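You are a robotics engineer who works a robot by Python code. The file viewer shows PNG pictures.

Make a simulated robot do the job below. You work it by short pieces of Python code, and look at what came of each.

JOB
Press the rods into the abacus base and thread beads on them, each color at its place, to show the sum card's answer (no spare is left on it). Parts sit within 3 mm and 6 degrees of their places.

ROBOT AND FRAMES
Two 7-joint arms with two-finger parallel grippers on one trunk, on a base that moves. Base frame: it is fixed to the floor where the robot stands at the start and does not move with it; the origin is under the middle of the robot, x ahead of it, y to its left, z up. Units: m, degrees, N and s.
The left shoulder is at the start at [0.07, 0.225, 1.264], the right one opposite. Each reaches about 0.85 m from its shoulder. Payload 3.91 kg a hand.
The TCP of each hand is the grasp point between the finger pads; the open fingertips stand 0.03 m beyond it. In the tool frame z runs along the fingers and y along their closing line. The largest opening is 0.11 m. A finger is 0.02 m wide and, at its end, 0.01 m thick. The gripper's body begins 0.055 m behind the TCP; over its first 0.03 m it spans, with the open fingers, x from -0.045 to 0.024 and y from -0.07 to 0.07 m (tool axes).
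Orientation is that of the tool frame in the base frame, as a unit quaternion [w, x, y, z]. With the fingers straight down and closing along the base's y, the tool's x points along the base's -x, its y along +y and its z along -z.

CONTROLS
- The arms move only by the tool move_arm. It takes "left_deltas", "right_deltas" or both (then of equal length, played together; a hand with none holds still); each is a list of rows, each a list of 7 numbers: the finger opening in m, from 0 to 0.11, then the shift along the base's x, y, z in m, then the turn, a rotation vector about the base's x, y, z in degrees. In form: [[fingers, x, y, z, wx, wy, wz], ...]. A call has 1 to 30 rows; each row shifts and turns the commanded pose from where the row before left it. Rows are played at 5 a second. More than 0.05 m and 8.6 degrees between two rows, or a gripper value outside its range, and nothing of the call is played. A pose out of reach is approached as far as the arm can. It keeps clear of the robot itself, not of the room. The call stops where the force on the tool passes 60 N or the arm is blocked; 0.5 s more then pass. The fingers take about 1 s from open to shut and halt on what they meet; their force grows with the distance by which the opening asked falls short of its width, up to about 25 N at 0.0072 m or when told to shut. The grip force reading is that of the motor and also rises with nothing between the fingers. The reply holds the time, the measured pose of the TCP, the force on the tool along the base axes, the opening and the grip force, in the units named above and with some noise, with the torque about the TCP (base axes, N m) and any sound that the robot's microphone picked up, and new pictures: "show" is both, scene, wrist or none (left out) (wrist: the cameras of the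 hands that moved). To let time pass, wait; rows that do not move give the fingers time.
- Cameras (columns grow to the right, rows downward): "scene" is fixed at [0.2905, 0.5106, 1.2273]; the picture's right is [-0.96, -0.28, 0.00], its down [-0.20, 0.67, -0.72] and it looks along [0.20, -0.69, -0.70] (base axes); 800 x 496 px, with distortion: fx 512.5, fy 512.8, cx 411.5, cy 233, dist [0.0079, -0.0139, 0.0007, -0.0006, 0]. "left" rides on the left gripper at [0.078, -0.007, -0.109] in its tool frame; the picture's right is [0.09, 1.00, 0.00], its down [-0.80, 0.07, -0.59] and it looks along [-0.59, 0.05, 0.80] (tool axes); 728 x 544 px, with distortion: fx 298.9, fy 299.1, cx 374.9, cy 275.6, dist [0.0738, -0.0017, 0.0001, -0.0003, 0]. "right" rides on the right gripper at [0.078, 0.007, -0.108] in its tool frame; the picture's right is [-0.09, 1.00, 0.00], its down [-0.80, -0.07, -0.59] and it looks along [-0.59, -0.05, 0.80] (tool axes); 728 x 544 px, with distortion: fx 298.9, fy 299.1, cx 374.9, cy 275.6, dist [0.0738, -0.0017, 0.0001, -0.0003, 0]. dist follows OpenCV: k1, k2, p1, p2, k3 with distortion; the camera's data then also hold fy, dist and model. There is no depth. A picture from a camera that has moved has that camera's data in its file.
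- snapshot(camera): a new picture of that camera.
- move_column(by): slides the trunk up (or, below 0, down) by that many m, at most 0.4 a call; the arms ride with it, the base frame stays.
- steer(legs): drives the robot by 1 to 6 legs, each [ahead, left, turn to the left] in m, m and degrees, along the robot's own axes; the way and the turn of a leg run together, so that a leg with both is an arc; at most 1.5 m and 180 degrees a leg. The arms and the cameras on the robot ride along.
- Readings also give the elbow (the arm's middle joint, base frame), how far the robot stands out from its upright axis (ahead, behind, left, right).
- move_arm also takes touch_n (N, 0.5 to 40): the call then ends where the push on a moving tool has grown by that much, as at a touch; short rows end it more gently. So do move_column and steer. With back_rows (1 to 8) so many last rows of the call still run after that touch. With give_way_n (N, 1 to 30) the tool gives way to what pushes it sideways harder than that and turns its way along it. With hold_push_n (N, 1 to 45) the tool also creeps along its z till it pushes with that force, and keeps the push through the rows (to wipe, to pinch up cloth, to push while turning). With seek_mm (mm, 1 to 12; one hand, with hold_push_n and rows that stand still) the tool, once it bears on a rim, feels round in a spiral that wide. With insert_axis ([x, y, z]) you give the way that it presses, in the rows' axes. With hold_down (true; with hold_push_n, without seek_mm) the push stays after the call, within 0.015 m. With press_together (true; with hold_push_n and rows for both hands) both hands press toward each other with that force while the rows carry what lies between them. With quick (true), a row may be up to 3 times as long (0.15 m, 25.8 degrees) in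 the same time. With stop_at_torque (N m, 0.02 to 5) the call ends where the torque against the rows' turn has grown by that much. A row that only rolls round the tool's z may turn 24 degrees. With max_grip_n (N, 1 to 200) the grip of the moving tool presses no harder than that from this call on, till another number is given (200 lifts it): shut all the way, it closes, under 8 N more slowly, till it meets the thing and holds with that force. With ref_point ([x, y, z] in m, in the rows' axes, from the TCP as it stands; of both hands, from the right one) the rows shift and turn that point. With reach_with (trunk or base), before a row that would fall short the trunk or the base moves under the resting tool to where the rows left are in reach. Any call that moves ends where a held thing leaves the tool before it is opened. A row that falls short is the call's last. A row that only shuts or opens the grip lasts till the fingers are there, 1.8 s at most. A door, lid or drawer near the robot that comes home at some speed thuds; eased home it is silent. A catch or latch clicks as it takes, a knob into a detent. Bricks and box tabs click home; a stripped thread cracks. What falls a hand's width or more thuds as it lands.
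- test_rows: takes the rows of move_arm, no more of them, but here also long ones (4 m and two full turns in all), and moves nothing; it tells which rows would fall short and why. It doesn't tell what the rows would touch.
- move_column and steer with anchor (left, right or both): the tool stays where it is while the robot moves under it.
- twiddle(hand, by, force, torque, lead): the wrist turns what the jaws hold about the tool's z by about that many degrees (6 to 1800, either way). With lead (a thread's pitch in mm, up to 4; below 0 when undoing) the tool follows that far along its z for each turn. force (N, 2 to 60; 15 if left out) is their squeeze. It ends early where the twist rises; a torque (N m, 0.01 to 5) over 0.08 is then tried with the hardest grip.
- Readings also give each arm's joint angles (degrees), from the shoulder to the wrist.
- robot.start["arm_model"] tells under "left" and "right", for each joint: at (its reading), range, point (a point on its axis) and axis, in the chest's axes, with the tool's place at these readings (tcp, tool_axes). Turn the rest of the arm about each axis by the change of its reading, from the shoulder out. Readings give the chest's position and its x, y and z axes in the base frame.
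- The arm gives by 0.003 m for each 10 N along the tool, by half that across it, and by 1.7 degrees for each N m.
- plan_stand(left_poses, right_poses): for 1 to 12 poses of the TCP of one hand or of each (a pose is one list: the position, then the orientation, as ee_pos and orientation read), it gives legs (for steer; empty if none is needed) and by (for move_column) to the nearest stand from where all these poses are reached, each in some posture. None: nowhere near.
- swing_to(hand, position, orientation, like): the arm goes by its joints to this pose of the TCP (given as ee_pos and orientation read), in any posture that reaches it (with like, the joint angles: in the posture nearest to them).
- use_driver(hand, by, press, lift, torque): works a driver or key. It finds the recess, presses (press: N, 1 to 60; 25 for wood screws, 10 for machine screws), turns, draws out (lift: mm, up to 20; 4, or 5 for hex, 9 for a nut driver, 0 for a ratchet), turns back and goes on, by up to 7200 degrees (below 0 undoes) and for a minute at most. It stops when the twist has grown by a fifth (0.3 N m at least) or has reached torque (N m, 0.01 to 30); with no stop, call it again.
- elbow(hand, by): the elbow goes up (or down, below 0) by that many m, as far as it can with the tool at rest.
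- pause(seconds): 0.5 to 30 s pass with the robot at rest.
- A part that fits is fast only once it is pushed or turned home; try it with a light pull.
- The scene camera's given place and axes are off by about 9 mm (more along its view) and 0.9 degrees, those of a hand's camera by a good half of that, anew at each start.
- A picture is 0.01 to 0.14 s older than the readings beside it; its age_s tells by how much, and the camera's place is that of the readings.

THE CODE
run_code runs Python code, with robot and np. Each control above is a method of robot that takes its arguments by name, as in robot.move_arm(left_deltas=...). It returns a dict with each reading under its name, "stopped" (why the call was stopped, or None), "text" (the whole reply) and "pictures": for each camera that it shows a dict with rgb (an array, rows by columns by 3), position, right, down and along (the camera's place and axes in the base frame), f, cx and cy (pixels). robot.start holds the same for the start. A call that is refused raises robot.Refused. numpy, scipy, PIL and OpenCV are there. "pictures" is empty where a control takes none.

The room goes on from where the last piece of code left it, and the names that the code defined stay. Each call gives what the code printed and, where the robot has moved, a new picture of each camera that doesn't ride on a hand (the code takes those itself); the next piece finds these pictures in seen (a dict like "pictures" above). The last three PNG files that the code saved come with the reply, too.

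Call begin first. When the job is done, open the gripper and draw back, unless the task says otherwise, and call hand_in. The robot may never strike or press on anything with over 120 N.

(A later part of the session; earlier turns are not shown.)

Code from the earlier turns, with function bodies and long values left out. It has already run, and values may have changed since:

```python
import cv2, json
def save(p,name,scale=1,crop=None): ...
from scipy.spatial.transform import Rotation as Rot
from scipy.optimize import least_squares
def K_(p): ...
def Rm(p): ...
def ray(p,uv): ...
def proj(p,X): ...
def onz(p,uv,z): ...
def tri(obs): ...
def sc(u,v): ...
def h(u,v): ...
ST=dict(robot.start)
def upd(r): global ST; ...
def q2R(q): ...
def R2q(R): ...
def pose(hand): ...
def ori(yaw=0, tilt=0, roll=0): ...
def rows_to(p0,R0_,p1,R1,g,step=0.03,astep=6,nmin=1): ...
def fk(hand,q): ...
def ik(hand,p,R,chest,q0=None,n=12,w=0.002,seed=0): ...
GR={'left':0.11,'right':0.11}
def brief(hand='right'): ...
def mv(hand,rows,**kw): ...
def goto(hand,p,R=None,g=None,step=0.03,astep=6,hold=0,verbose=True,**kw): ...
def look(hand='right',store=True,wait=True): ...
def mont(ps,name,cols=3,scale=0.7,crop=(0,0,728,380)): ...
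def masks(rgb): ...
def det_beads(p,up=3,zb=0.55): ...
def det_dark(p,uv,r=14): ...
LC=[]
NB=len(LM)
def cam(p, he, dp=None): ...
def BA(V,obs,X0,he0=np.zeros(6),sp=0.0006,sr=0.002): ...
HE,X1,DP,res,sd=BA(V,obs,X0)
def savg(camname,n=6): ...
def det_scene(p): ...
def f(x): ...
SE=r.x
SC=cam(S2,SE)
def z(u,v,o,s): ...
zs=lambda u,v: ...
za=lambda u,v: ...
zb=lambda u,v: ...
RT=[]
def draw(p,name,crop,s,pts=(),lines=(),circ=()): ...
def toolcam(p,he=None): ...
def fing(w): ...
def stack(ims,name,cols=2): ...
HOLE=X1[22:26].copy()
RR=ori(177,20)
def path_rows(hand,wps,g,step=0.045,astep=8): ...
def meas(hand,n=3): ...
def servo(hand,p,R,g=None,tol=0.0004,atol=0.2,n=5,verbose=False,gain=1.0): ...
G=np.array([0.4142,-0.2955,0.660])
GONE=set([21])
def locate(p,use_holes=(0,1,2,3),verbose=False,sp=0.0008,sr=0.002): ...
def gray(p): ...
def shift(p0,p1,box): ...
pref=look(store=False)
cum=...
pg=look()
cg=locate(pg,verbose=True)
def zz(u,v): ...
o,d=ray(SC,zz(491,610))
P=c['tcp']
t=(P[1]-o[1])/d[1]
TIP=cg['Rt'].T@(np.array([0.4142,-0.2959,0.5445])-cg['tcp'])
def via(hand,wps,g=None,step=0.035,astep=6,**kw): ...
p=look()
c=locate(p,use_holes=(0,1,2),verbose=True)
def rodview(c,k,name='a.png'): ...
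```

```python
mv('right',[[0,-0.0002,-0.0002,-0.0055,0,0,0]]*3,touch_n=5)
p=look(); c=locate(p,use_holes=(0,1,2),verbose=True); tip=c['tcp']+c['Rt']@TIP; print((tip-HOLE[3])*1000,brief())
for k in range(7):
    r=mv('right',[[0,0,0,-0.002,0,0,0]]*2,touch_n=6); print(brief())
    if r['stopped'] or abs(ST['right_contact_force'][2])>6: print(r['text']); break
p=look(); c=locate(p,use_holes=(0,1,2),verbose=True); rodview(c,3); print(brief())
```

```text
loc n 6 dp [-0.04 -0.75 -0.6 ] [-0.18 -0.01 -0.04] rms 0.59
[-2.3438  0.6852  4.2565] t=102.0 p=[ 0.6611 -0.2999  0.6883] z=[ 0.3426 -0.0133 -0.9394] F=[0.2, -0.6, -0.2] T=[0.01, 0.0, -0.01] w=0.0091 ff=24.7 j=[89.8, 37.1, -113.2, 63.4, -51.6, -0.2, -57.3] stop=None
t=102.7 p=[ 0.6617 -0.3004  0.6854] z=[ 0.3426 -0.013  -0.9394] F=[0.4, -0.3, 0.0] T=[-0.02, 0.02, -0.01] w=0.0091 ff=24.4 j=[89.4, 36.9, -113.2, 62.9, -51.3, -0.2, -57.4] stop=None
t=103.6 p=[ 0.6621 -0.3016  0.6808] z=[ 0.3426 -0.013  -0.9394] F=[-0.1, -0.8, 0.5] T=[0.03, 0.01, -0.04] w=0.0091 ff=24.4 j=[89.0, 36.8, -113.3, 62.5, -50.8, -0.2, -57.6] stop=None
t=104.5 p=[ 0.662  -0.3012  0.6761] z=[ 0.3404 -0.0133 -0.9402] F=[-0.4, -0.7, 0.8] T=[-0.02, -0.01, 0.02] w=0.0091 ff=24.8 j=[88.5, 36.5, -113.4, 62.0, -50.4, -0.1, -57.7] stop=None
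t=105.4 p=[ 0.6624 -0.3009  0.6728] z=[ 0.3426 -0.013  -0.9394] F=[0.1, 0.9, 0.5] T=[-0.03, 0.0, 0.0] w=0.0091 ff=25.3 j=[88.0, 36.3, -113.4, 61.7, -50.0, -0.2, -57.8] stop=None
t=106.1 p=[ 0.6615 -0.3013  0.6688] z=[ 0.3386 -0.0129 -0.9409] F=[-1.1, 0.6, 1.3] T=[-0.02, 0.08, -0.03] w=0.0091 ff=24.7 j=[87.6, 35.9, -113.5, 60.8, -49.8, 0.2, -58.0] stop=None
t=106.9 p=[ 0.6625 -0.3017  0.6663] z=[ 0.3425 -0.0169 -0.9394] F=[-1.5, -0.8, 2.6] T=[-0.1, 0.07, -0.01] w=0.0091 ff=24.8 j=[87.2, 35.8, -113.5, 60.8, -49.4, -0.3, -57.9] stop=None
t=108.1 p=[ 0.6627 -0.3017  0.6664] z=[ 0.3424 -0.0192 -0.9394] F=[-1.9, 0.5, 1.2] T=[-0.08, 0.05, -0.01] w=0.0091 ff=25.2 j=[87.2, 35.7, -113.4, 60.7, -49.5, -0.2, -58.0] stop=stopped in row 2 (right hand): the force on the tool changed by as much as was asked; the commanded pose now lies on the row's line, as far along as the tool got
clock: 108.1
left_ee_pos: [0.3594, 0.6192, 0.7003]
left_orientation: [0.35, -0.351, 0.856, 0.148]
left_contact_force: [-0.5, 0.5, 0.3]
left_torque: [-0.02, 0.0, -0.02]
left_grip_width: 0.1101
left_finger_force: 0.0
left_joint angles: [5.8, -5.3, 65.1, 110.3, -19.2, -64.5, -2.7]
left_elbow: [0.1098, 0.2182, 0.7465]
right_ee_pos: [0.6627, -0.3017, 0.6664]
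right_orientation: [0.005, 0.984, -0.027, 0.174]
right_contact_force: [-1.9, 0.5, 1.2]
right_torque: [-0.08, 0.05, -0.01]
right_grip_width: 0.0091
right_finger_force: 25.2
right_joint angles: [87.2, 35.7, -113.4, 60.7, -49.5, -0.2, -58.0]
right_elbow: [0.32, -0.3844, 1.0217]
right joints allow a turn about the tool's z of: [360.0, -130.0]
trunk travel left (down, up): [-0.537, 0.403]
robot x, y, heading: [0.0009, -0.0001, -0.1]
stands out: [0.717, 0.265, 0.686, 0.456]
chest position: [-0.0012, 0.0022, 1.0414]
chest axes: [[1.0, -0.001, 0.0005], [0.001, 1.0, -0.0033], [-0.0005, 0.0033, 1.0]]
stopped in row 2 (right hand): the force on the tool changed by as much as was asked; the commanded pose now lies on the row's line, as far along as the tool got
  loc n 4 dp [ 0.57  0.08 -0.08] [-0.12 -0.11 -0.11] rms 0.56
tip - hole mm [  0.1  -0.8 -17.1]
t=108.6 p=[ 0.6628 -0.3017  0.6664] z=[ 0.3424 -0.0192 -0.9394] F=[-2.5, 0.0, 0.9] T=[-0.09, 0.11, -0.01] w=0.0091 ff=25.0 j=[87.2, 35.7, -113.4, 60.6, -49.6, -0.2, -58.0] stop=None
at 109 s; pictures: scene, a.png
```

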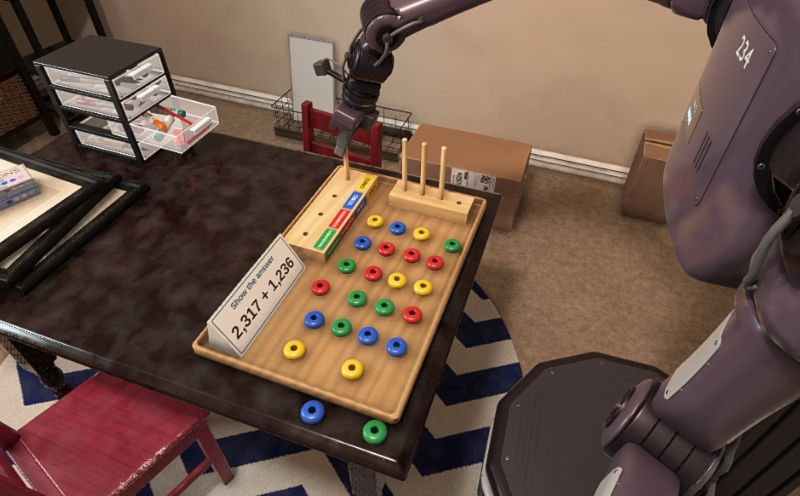

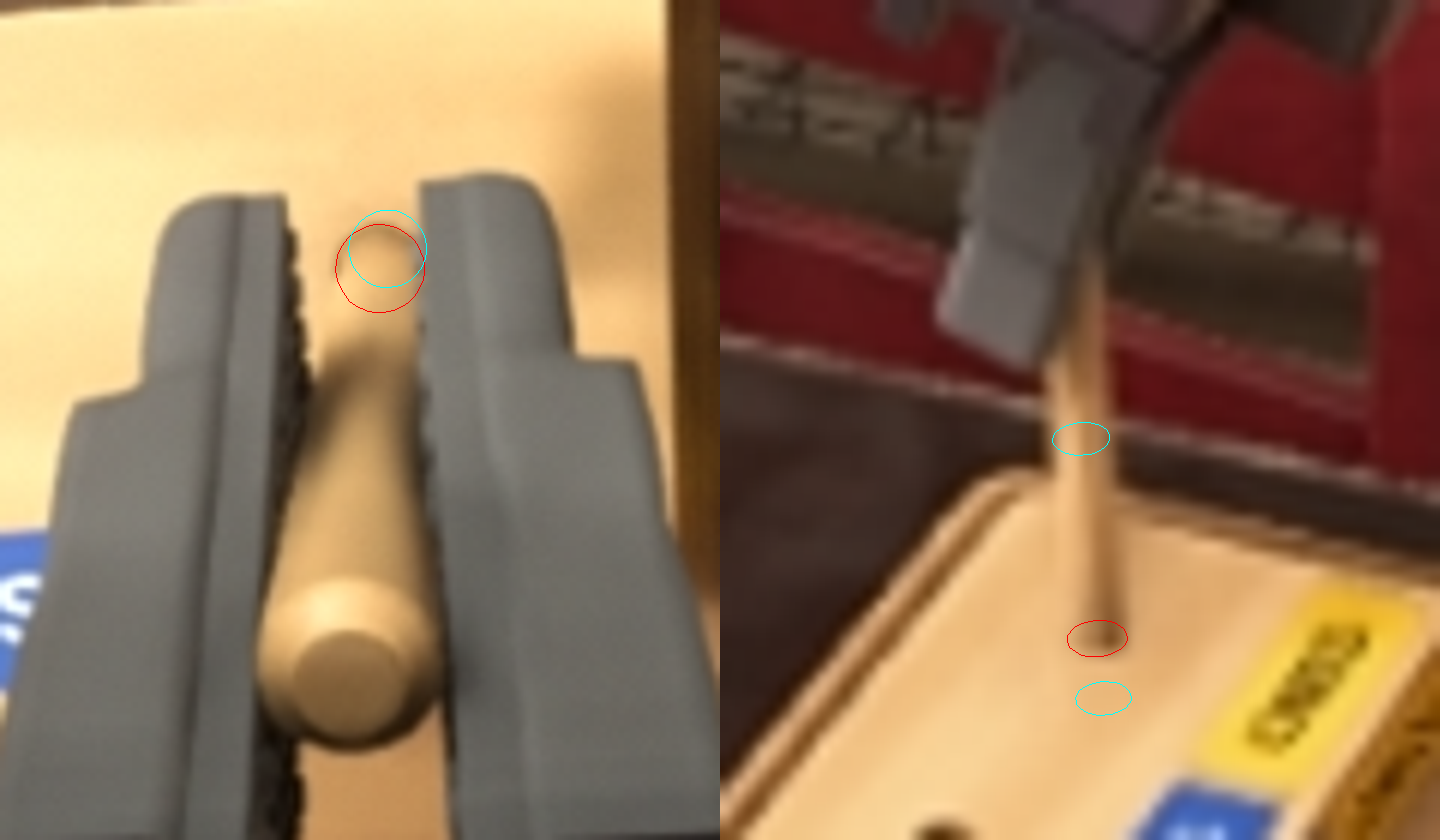

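```python
pA=p
def extra(r):
    return [l for l in r['text'].split('\n') if not any(l.startswith(s) for s in('clock','left_','right_','trunk','robot x','stands','chest','right joints'))]
for k in range(12):
    r=mv('right',[[0,0,0,-0.0015,0,0,0],[0,0,0,0,0,0,0],[0,0,0,0,0,0,0]],show='wrist'); q=r['pictures']['right']
    print(ST['right_ee_pos'],ST['right_contact_force'],ST['right_torque'],'slip px',shift(pA,q,(362,285,395,318)).round(2),extra(r))
    if r['stopped'] or ST['right_contact_force'][2]>28: break
p=look(); c=locate(p,use_holes=(0,1,2),verbose=True); rodview(c,3); print(brief())
```

```text
[0.6626, -0.3017, 0.6664] [-2.0, 0.1, 3.7] [-0.1, 0.15, -0.01] slip px [0.   0.01] []
[0.6628, -0.3017, 0.6664] [-3.1, -0.1, 6.7] [-0.08, 0.17, -0.02] slip px [-0.03 -0.02] []
[0.6627, -0.3017, 0.6665] [-3.0, -0.6, 9.1] [-0.06, 0.25, -0.05] slip px [0.03 0.04] []
[0.6627, -0.3018, 0.6665] [-3.1, 0.4, 11.9] [-0.15, 0.26, -0.02] slip px [0.06 0.02] []
[0.6628, -0.3018, 0.6665] [-4.6, -0.3, 14.2] [-0.12, 0.31, -0.02] slip px [0.05 0.07] []
[0.663, -0.3017, 0.6664] [-4.3, 0.0, 17.0] [-0.16, 0.3, -0.03] slip px [0.04 0.08] []
[0.6629, -0.3013, 0.6651] [-6.1, -0.7, 18.6] [-0.15, 0.25, 0.01] slip px [-0.    0.45] []
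[0.6632, -0.301, 0.6647] [-4.3, -0.7, 18.9] [-0.16, 0.12, -0.03] slip px [-0.06  1.48] []
[0.6639, -0.3003, 0.6649] [-5.1, -0.6, 18.2] [-0.16, 0.13, -0.06] slip px [-0.06  3.1 ] []
[0.664, -0.3016, 0.6617] [-4.4, 0.1, 19.6] [-0.16, 0.1, -0.01] slip px [-0.16  6.36] []
[0.664, -0.3017, 0.6613] [-2.4, -1.4, 19.4] [-0.15, 0.12, -0.02] slip px [-0.37  6.93] []
[0.6647, -0.3016, 0.6592] [-2.1, 0.1, 18.8] [-0.18, 0.09, -0.05] slip px [-0.6  10.66] []
  loc n 4 dp [0.34 1.15 0.05] [-0.14 -0.12 -0.1 ] rms 0.67
tip - hole mm [  2.7   0.5 -24.2]
t=117.7 p=[ 0.6647 -0.3016  0.6592] z=[ 0.3498 -0.0175 -0.9366] F=[-2.1, 0.4, 19.3] T=[-0.2, 0.09, -0.03] w=0.0091 ff=25.2 j=[85.9, 35.2, -113.4, 59.3, -48.1, -0.4, -58.4] stop=None
at 118 s; pictures: scene, a.png
```

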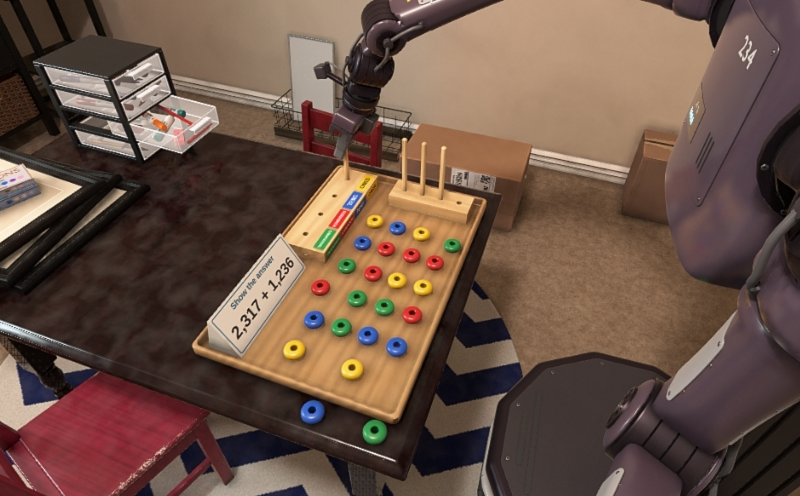

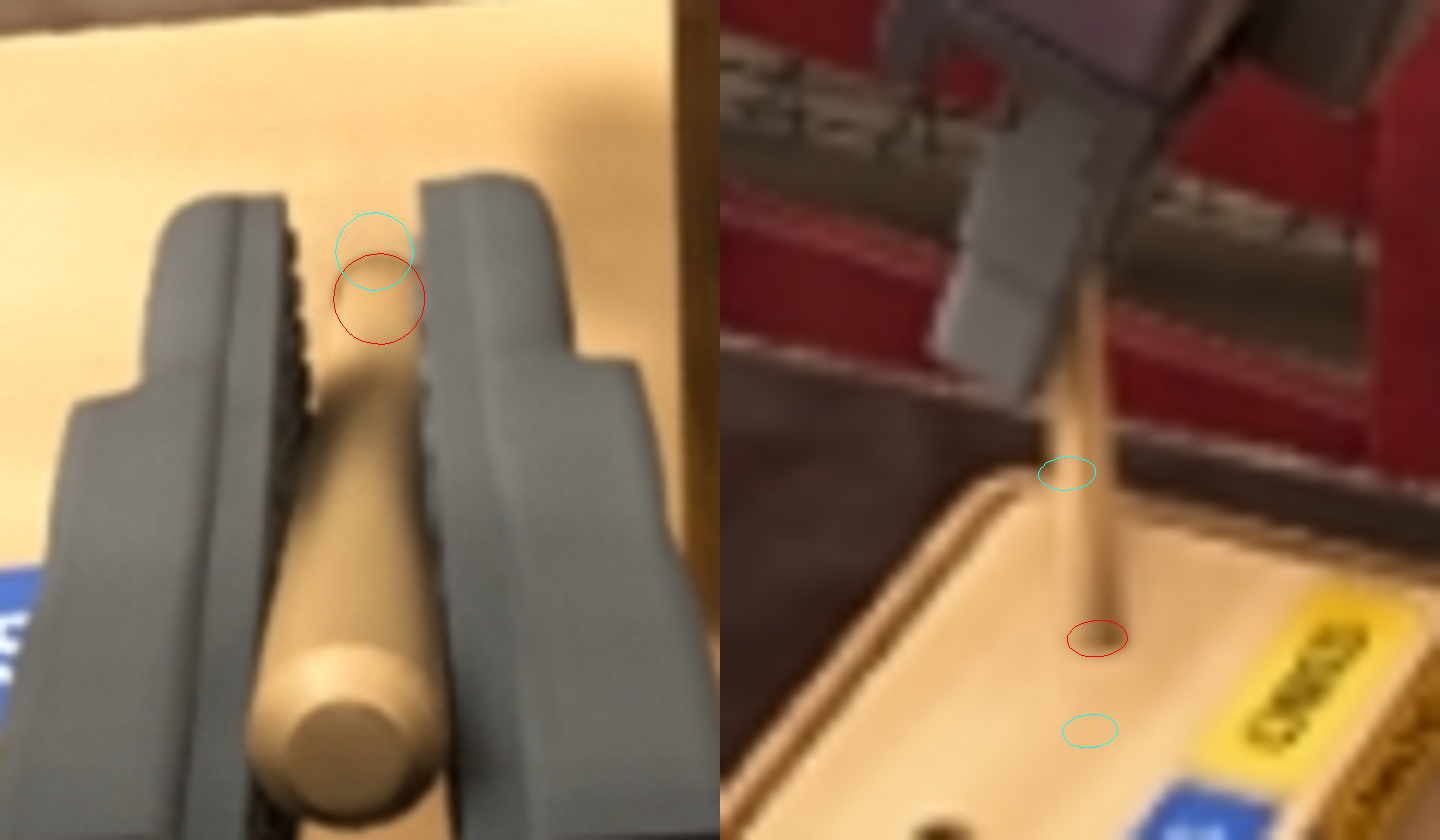

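```python
pB=p
for k in range(10):
    r=mv('right',[[0,0,0,0.0015,0,0,0],[0,0,0,0,0,0,0],[0,0,0,0,0,0,0]],show='wrist'); q=r['pictures']['right']
    print(ST['right_ee_pos'],ST['right_contact_force'],ST['right_torque'],'slip px',shift(pB,q,(362,295,395,328)).round(2),extra(r))
    if r['stopped'] or ST['right_contact_force'][2]<-4: break
```

```text
[0.6647, -0.3016, 0.6592] [-1.9, -0.3, 16.5] [-0.19, 0.09, -0.03] slip px [0.04 0.04] []
[0.6647, -0.3016, 0.6592] [-0.9, -0.1, 14.2] [-0.19, 0.04, -0.01] slip px [0.   0.09] []
[0.6647, -0.3016, 0.6592] [-0.7, 0.9, 10.7] [-0.15, -0.01, -0.07] slip px [0.02 0.09] []
[0.6647, -0.3017, 0.6593] [0.4, 1.1, 8.8] [-0.11, -0.05, -0.02] slip px [0.03 0.13] []
[0.6646, -0.3016, 0.6593] [1.5, 0.1, 6.0] [-0.17, -0.1, -0.03] slip px [0.06 0.13] []
[0.6648, -0.3015, 0.6593] [0.9, 0.3, 4.0] [-0.13, -0.12, -0.04] slip px [0.07 0.17] []
[0.6646, -0.3017, 0.6593] [2.5, 2.5, 0.2] [-0.03, -0.24, -0.02] slip px [0.09 0.3 ] []
[0.6645, -0.3016, 0.6593] [2.1, -0.7, 0.4] [-0.15, -0.18, 0.0] slip px [0.12 0.45] []
[0.6636, -0.3026, 0.6601] [0.1, -1.1, -3.3] [-0.18, -0.09, -0.01] slip px [0.09 0.6 ] []
[0.6629, -0.3016, 0.6603] [-0.3, -0.3, -4.5] [-0.3, -0.07, 0.05] slip px [-0.06  0.55] []
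at 125 s; pictures: scene
```

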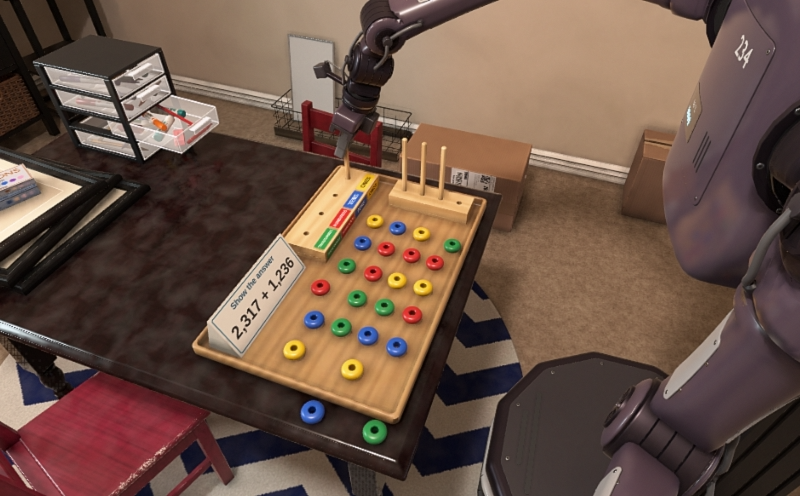

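```python
mv('right',[[0,0,0,-0.002,0,0,0]]*2+[[0,0,0,0,0,0,0]]*2); print(brief())
mv('right',[[0.014,0,0,0,0,0,0],[0.02,0,0,0,0,0,0],[0.03,0,0,0,0,0,0],[0.03,0,0,0,0,0,0]]); print(brief())
p=look(); c1=locate(p,use_holes=(0,1,2),verbose=True)
mv('right',[[0.03,0,0,0.02,0,0,0]]*4,touch_n=6)
via('right',[([0.63,-0.24,0.745],ori(177,30))],g=0.06)
p=look(); c2=locate(p,use_holes=(0,1,2),verbose=True)
s=cam(savg('scene',4),SE)
T=HOLE[3]+[0,0,0.132]
u,v=proj(s,HOLE[3]).astype(int)
draw(s,'s.png',(u-35,v-65,u+35,v+20),11,circ=[(HOLE[3],0.0054,'red'),(T,0.003,'cyan')])
draw(c2,'a.png',(200,90,600,300),3.5,circ=[(H,0.0054,'red') for H in HOLE]+[(T,0.003,'cyan')])
draw(c1,'b.png',(320,190,440,330),6,circ=[(H,0.0054,'red') for H in HOLE]+[(T,0.003,'cyan')])
```

```text
t=125.9 p=[ 0.6633 -0.3017  0.6597] z=[ 0.348  -0.0174 -0.9373] F=[-0.3, 0.1, 1.7] T=[-0.14, -0.06, -0.01] w=0.0091 ff=24.9 j=[86.2, 35.6, -113.2, 60.1, -48.6, -0.6, -58.4] stop=None
t=127.3 p=[ 0.6629 -0.3007  0.6576] z=[ 0.3401 -0.0228 -0.9401] F=[-0.4, 0.0, 0.7] T=[-0.03, -0.02, 0.0] w=0.0301 ff=0.0 j=[86.1, 35.1, -113.4, 59.6, -49.0, -0.5, -58.4] stop=None
  loc n 4 dp [1.73 0.77 0.26] [-0.17 -0.12  0.02] rms 1.24
  loc n 6 dp [0.09 0.15 0.46] [-0.07 -0.02  0.19] rms 0.75
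at 133 s; pictures: scene, s.png, a.png, b.png
```

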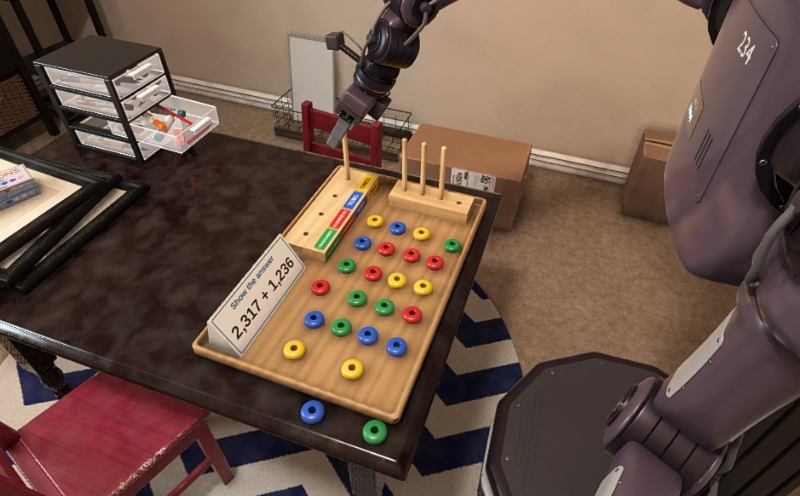

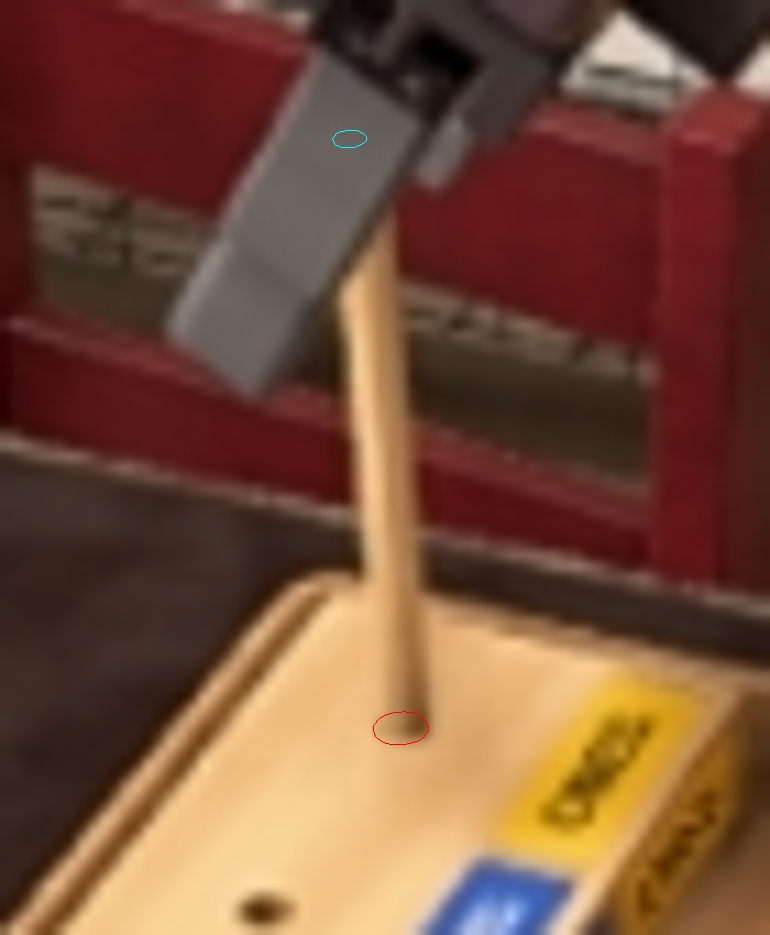

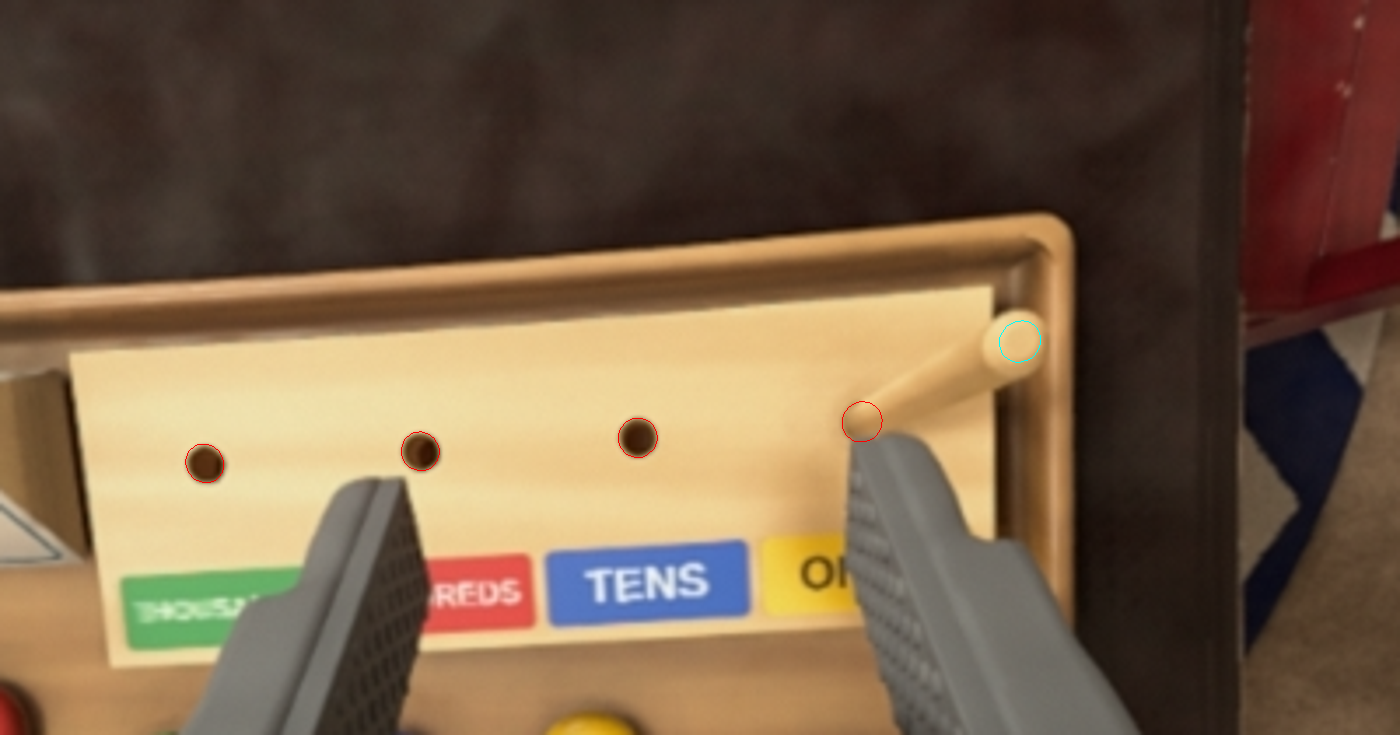

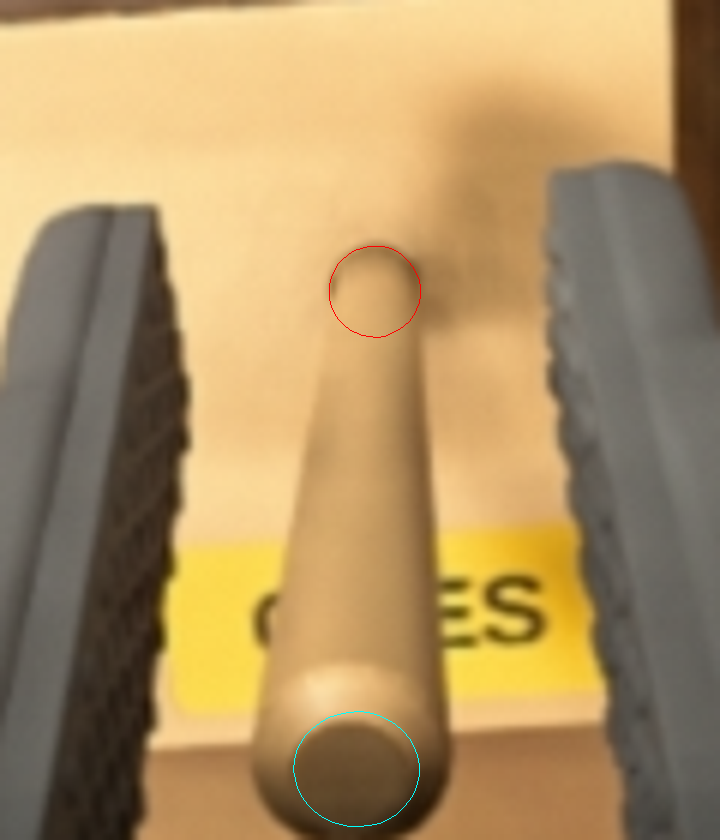

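```python
via('right',[([0.635,-0.16,0.72],ori(177,30)),([0.635,-0.155,0.62],ori(177,30))],g=0.07)
ims=[]
for yy in (-0.155,-0.135):
    goto('right',[0.635,yy,0.62],ori(177,30))
    p=look(); p['rgb']=savg('right',8)['rgb']; c=locate(p,use_holes=(0,1,2),verbose=True)
    for k in (0,1):
        u,v=proj(c,HOLE[k]).astype(int)
        q=dict(c); q['rgb']=(255*(c['rgb']/255.)**0.6).astype(np.uint8)
        ims.append(draw(q,None,(u-18,v-18,u+18,v+18),16,circ=[(HOLE[k],0.0052,'red'),(HOLE[k]-[0,0,0.018],0.0052,'cyan'),(HOLE[k]-[0,0,0.026],0.0052,'lime')]))
stack(ims,'a.png')
```

```text
t=135.4 p=[ 0.6356 -0.1548  0.6199] z=[ 0.4979 -0.0269 -0.8668] F=[-0.8, -0.6, 0.7] T=[0.0, 0.02, -0.01] w=0.0698 ff=0.1 j=[80.9, 26.5, -113.3, 72.4, -41.5, -22.3, -43.1] stop=None err mm [ 0.6  0.2 -0.1] deg [-0.    0.09 -0.09]
  loc n 4 dp [ 0.49  1.67 -0.7 ] [-0.18 -0.05  0.17] rms 1.5
t=137.2 p=[ 0.6366 -0.1348  0.6185] z=[ 0.4945 -0.0274 -0.8688] F=[0.1, 0.2, -0.3] T=[0.01, 0.0, 0.0] w=0.0698 ff=0.1 j=[80.3, 23.8, -112.4, 71.2, -42.8, -23.2, -41.8] stop=None err mm [ 1.6  0.2 -1.5] deg [ 0.03  0.31 -0.2 ]
  loc n 3 dp [ 0.34  0.53 -0.85] [ 0.04  0.   -0.04] rms 0.17
at 138 s; pictures: scene, a.png
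```

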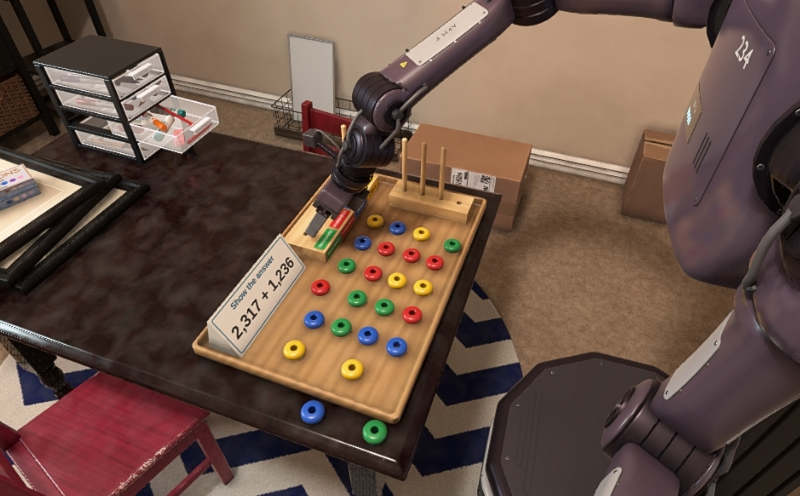

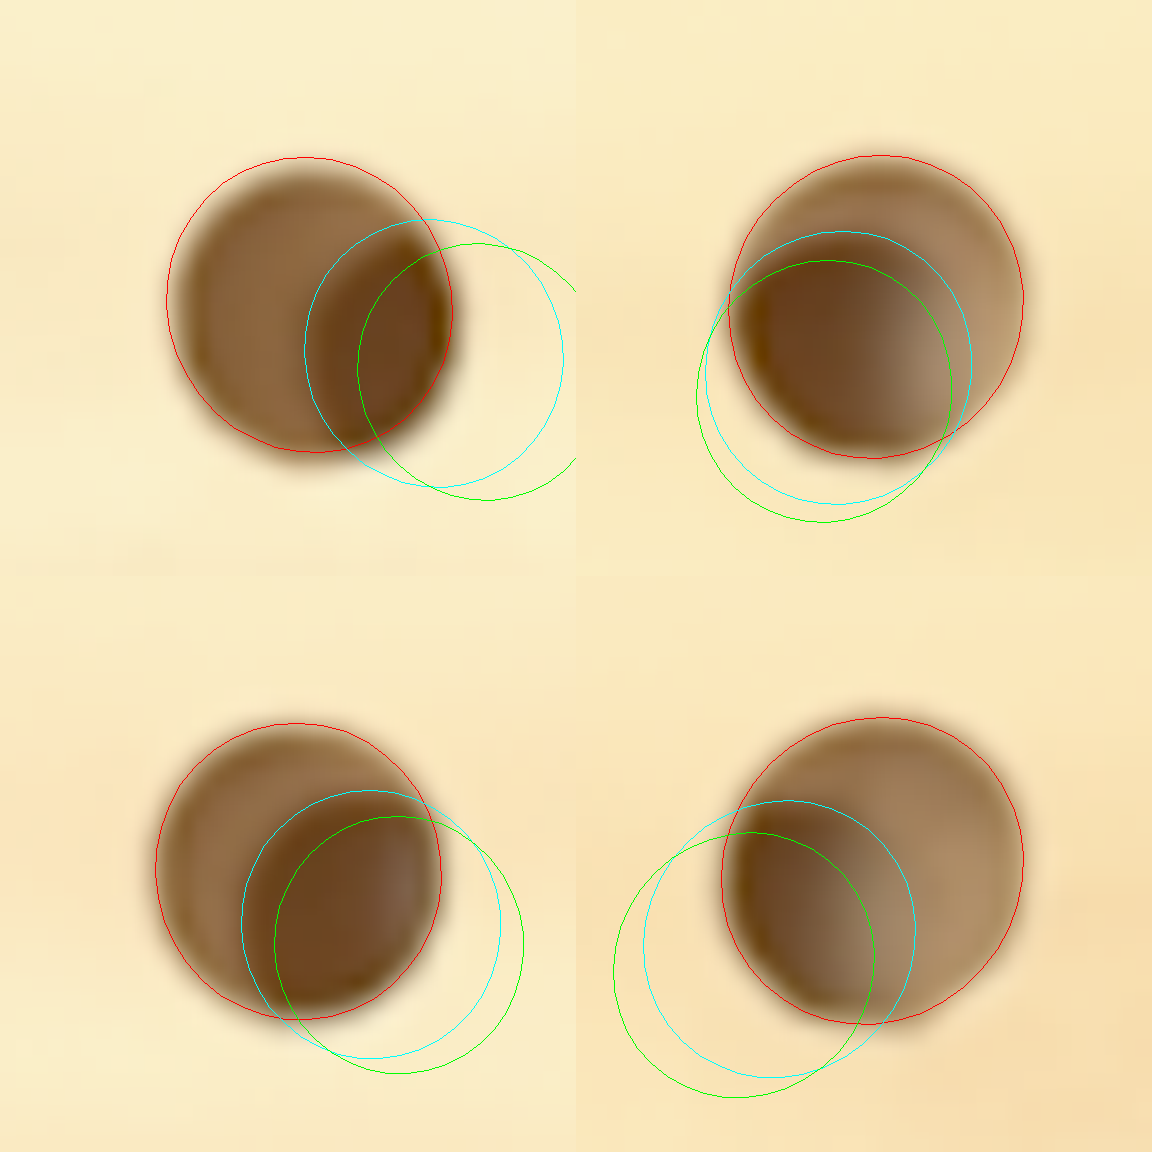

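```python
FREE=[0,1,2]
def loc(verbose=False):
    return locate(look(),use_holes=tuple(FREE),verbose=verbose)
def nudge(d,w=(0,0,0),**kw):
    g=GR['right']; n=int(max(1,np.ceil(np.linalg.norm(d)/0.01)))
    return mv('right',[[g,*map(float,np.array(d)/n),*map(float,np.array(w)/n)]]*n,**kw)
def rerr(c,R): return Rot.from_matrix(R@c['Rt'].T).as_rotvec(degrees=True)
def get_rod(i):
    global TIP,cg
    X=RT[i]; G=np.array([X[0],X[1],0.660])
    via('right',[([*pose('right')[0][:2],0.755],RR),([X[0],X[1],0.755],RR)],g=0.035)
    c=loc(); e=G-c['tcp']; print('above',(e*1000).round(1))
    r=nudge([e[0],e[1],e[2]+0.01],rerr(c,RR),touch_n=5); assert not r['stopped'],r['stopped']
    c=loc(); e=G-c['tcp']; print('near',(e*1000).round(1))
    r=nudge(e,touch_n=5); assert not r['stopped'],r['stopped']
    for k in range(3):
        c=loc(); e=G-c['tcp']; print('at',(e*1000).round(1))
        if abs(e[1])<0.0009 and abs(e[0])<0.002: break
        nudge([e[0],e[1],0])
    mv('right',[[0.016,0,0,0,0,0,0]]*2); mv('right',[[0.0,0,0,0,0,0,0]]*4); print(brief())
    cg=loc(True)
    TIP=cg['Rt'].T@(np.array([X[0],X[1],0.5445])-cg['tcp']); TIP[1]=0; print('TIP',TIP)
    r=mv('right',[[0.0,0,0,0.005,0,0,0]]*8,touch_n=8); print(brief()); assert not r['stopped'],r['stopped']
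def over_hole(k):
    P=pose('right')[0]; H=HOLE[k]
    via('right',[([P[0],P[1],0.745],RR),([P[0],-0.24,0.745],RR),([0.60,max(H[1],-0.235),0.745],RR),([H[0],H[1],0.745],RR),([H[0],H[1],0.705],RR)])
    FREE.remove(k)
    c=loc(True); e=H+[0,0,0.005]-(c['tcp']+c['Rt']@TIP); print((e*1000).round(1),rerr(c,cg['Rt']))
    r=nudge(e,touch_n=5); assert not r['stopped'],r['stopped']
    for n in range(3):
        c=loc(True); e=H+[0,0,0.004]-(c['tcp']+c['Rt']@TIP); print((e*1000).round(1))
        if np.hypot(e[0],e[1])<0.0011: break
        nudge([e[0]*.8,e[1]*.8,0])
    rodview(c,k)
goto('right',[0.635,-0.15,0.75],ori(177,25))
get_rod(1); over_hole(2)
```

```text
t=139.1 p=[ 0.6337 -0.1523  0.7499] z=[ 0.4249 -0.0211 -0.905 ] F=[0.6, -0.2, 0.8] T=[0.0, 0.0, 0.01] w=0.0698 ff=0.0 j=[95.1, 29.6, -107.6, 80.4, -60.7, -13.4, -36.9] stop=None err mm [-1.3 -2.3 -0.1] deg [ 0.08 -0.18 -0.03]
above [ -1.6  -1.2 -95.1]
near [  1.1  -0.6 -10.8]
at [-2.4 -1.5  1.8]
at [2.5 1.1 1.4]
at [-2.7  1.   1.5]
t=154.0 p=[ 0.4527 -0.2964  0.6597] z=[ 0.3442 -0.0229 -0.9386] F=[1.0, -0.9, -0.1] T=[-0.01, -0.01, 0.03] w=0.0089 ff=25.1 j=[87.5, 68.3, -114.7, 113.5, -50.0, -25.2, -48.8] stop=None
  loc n 10 dp [0.07 0.02 0.55] [-0.09  0.01  0.06] rms 0.67
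TIP [-0.0384  0.      0.1092]
t=156.5 p=[ 0.453  -0.2962  0.6994] z=[ 0.3442 -0.0209 -0.9387] F=[0.7, -0.6, -0.4] T=[-0.03, -0.04, 0.01] w=0.0089 ff=24.6 j=[91.6, 70.7, -111.3, 117.1, -57.6, -22.8, -45.9] stop=None
  loc n 5 dp [0.99 1.14 0.26] [ 0.   -0.05  0.14] rms 0.82
[ -2.1  -2.  -15.7] [-0.6937 -0.5079 -0.0664]
  loc n 5 dp [ 0.61  0.17 -0.46] [-0.16 -0.06  0.19] rms 0.81
[ 2.2 -0.9 -0.3]
  loc n 4 dp [0.48 0.7  0.03] [-0.04 -0.03  0.23] rms 0.79
[ 0.1  0.1 -1.9]
tip - hole mm [-0.1 -0.1  5.9]
at 164 s; pictures: scene, a.png
```

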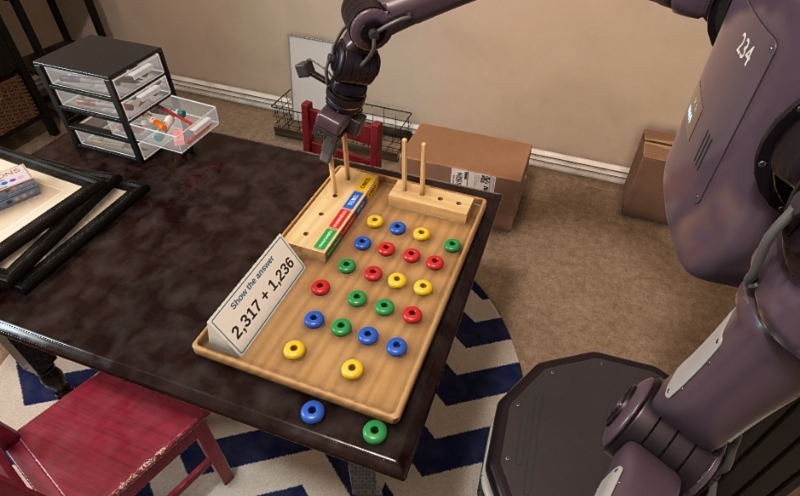

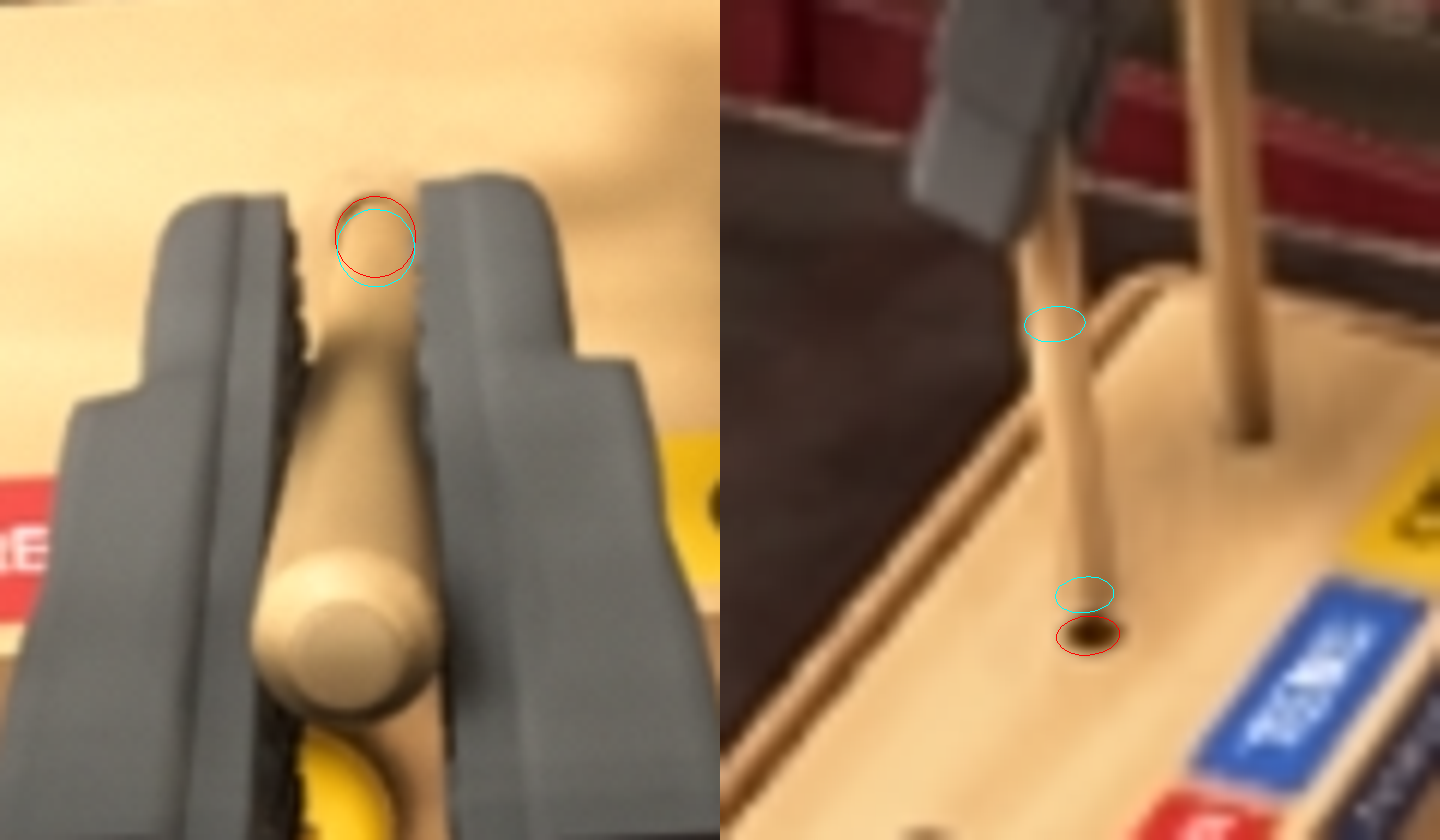

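```python
def seat(k):
    H=HOLE[k]
    z_tip=lambda: (pose('right')[0]+pose('right')[1]@TIP)[2]-H[2]
    for n in range(9):
        r=mv('right',[[0,0,0,-0.002,0,0,0]]*2,touch_n=6); print(round(z_tip()*1000,1),ST['right_contact_force'],ST['right_torque'],extra(r))
        if r['stopped'] or abs(ST['right_contact_force'][2])>5: break
    if z_tip()>-0.013: print('stopped early'); return False
    pA=look(store=False); box=(360,280,395,318); print('press')
    for n in range(12):
        r=mv('right',[[0,0,0,-0.0015,0,0,0],[0,0,0,0,0,0,0],[0,0,0,0,0,0,0]],show='wrist'); q=r['pictures']['right']; s=shift(pA,q,box)
        print(round(z_tip()*1000,1),ST['right_contact_force'],ST['right_torque'],'slip px',s.round(2),extra(r))
        if r['stopped'] or ST['right_contact_force'][2]>20 or abs(s[1])>1.2: break
    print('pull')
    for n in range(12):
        r=mv('right',[[0,0,0,0.0015,0,0,0],[0,0,0,0,0,0,0],[0,0,0,0,0,0,0]])
        print(round(z_tip()*1000,1),ST['right_contact_force'],ST['right_torque'],extra(r))
        if r['stopped'] or ST['right_contact_force'][2]<-2.0 or z_tip()>-0.014: break
    return True
seat(2)
```

```text
1.7 [0.8, 1.0, -0.8] [-0.01, 0.04, -0.01] []
-1.6 [-0.4, -0.2, 2.4] [0.0, 0.08, 0.0] []
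-6.8 [-1.3, 1.5, -0.7] [0.03, 0.07, 0.02] []
-10.2 [-1.2, 0.6, 1.0] [0.05, 0.13, 0.0] []
-15.2 [-1.3, -0.1, 0.6] [0.07, 0.08, -0.01] []
-19.2 [-2.5, 1.9, 0.3] [0.0, 0.24, 0.0] ['heard: snap']
-19.3 [-0.5, 2.1, 0.6] [0.01, -0.07, 0.03] ["stopped in row 2 (right hand): the force on the tool changed by as much as was asked; the commanded pose now lies on the row's line, as far along as the tool got"]
press
-19.3 [-3.4, 3.4, 5.3] [0.07, 0.04, -0.04] slip px [-0.01  0.02] []
-19.4 [-3.1, 2.7, 6.0] [0.03, 0.04, 0.0] slip px [-0.03  0.04] []
-19.4 [-3.2, 2.5, 8.1] [-0.02, 0.06, 0.01] slip px [-0.02 -0.02] []
-19.4 [-3.6, 2.7, 11.0] [0.05, 0.13, 0.05] slip px [-0.04 -0.04] []
-19.4 [-3.7, 2.0, 12.3] [-0.06, 0.09, 0.05] slip px [-0.03 -0.16] []
-19.5 [-4.6, 3.1, 13.7] [0.05, 0.1, 0.02] slip px [-0.12 -0.2 ] []
-19.7 [-4.5, 1.0, 17.1] [-0.04, 0.08, 0.06] slip px [-0.21 -0.33] []
-19.5 [-4.1, 0.0, 18.1] [-0.07, -0.02, -0.02] slip px [-0.23 -0.05] []
-21.4 [-5.1, -1.3, 19.5] [-0.06, -0.04, 0.0] slip px [-0.42  1.96] []
pull
-21.4 [-4.6, -0.1, 17.8] [-0.06, -0.06, 0.02] []
-21.3 [-2.9, 0.7, 13.1] [-0.05, -0.11, 0.01] []
-21.3 [-3.3, 1.0, 11.4] [-0.02, -0.15, -0.01] []
-21.3 [-1.8, 0.9, 7.8] [-0.04, -0.2, 0.02] []
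-21.2 [-1.6, 1.8, 7.1] [0.02, -0.22, 0.02] []
-21.2 [-0.3, 1.8, 3.1] [0.08, -0.17, 0.0] []
-21.2 [0.6, 1.8, 2.2] [0.08, -0.38, 0.02] []
-21.2 [1.4, 1.5, -0.9] [0.1, -0.31, 0.02] []
-20.1 [0.6, 0.3, -3.5] [0.02, -0.12, -0.03] []
at 183 s; pictures: scene
```

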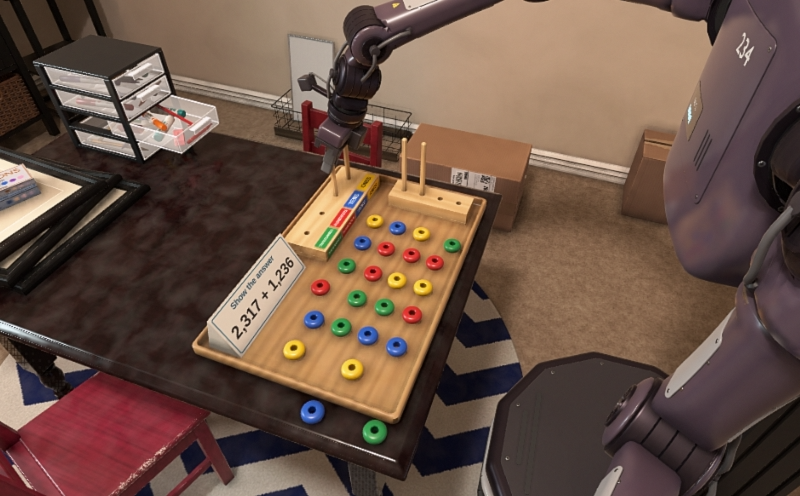

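```python
SOUNDS=[]
def mv(hand,rows,**kw):
    r=upd(robot.move_arm(**{hand+'_deltas':rows},**kw))
    GR[hand]=rows[-1][0]
    for l in r['text'].split('\n'):
        if l.startswith('heard') or 'out of reach' in l or 'left the' in l: SOUNDS.append((ST['clock'],l)); print('   >>',ST['clock'],l)
    return r
def release_rod():
    mv('right',[[0,0,0,-0.0012,0,0,0]]*2+[[0,0,0,0,0,0,0]]*2); print(brief())
    mv('right',[[0.014,0,0,0,0,0,0],[0.02,0,0,0,0,0,0],[0.03,0,0,0,0,0,0],[0.03,0,0,0,0,0,0]])
    c=loc(True)
    r=mv('right',[[0.03,0,0,0.0225,0,0,0]]*4,touch_n=6); assert not r['stopped']
    return c
def nudge(d,w=(0,0,0),**kw):
    d=np.array(d,float)
    if np.linalg.norm(d)<0.004: d=d*0.65
    g=GR['right']; n=int(max(1,np.ceil(np.linalg.norm(d)/0.01)))
    return mv('right',[[g,*map(float,d/n),*map(float,np.array(w)/n)]]*n,**kw)
c=release_rod()
draw(c,'b.png',(150,190,450,350),4,circ=[(H,0.0054,'red') for H in HOLE]+[(H+[0,0,0.132],0.003,'cyan') for H in HOLE])
get_rod(2); over_hole(1)
```

```text
t=183.8 p=[ 0.6662 -0.2419  0.6642] z=[ 0.3384 -0.0172 -0.9408] F=[-0.6, -1.9, 2.0] T=[0.03, -0.06, 0.05] w=0.0089 ff=25.4 j=[84.9, 29.8, -109.5, 59.8, -52.2, -4.4, -54.4] stop=None
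  loc n 4 dp [ 2.35  3.11 -0.46] [-0.27 -0.09  0.7 ] rms 2.62
above [ -0.7  -0.2 -99.1]
near [-0.1  1.2 -5.6]
at [ 0.  -0.6 -0. ]
t=201.7 p=[ 0.4944 -0.2992  0.6607] z=[ 0.3445 -0.0095 -0.9387] F=[-0.2, -0.3, 0.5] T=[-0.05, 0.03, -0.01] w=0.0091 ff=25.0 j=[86.2, 63.2, -112.2, 104.6, -49.5, -20.6, -50.9] stop=None
  loc n 9 dp [ 0.44 -0.78 -0.54] [-0.06 -0.    0.01] rms 0.56
TIP [-0.0405  0.      0.1083]
t=204.2 p=[ 0.4934 -0.3008  0.7008] z=[ 0.3446 -0.0075 -0.9387] F=[-0.1, 0.3, -0.2] T=[-0.01, -0.01, -0.03] w=0.0091 ff=24.2 j=[90.2, 65.6, -109.3, 108.2, -56.2, -19.0, -48.6] stop=None
  loc n 4 dp [ 2.44  0.55 -1.14] [-0.16 -0.07  0.59] rms 2.4
[ -2.6  -1.3 -16.2] [ 0.7695 -0.3018 -0.4575]
  loc n 3 dp [ 2.83  1.22 -0.69] [-0.1  -0.06  0.5 ] rms 2.85
[ 0.2 -0.7 -0.8]
tip - hole mm [-0.2  0.7  4.8]
at 210 s; pictures: scene, b.png, a.png
```

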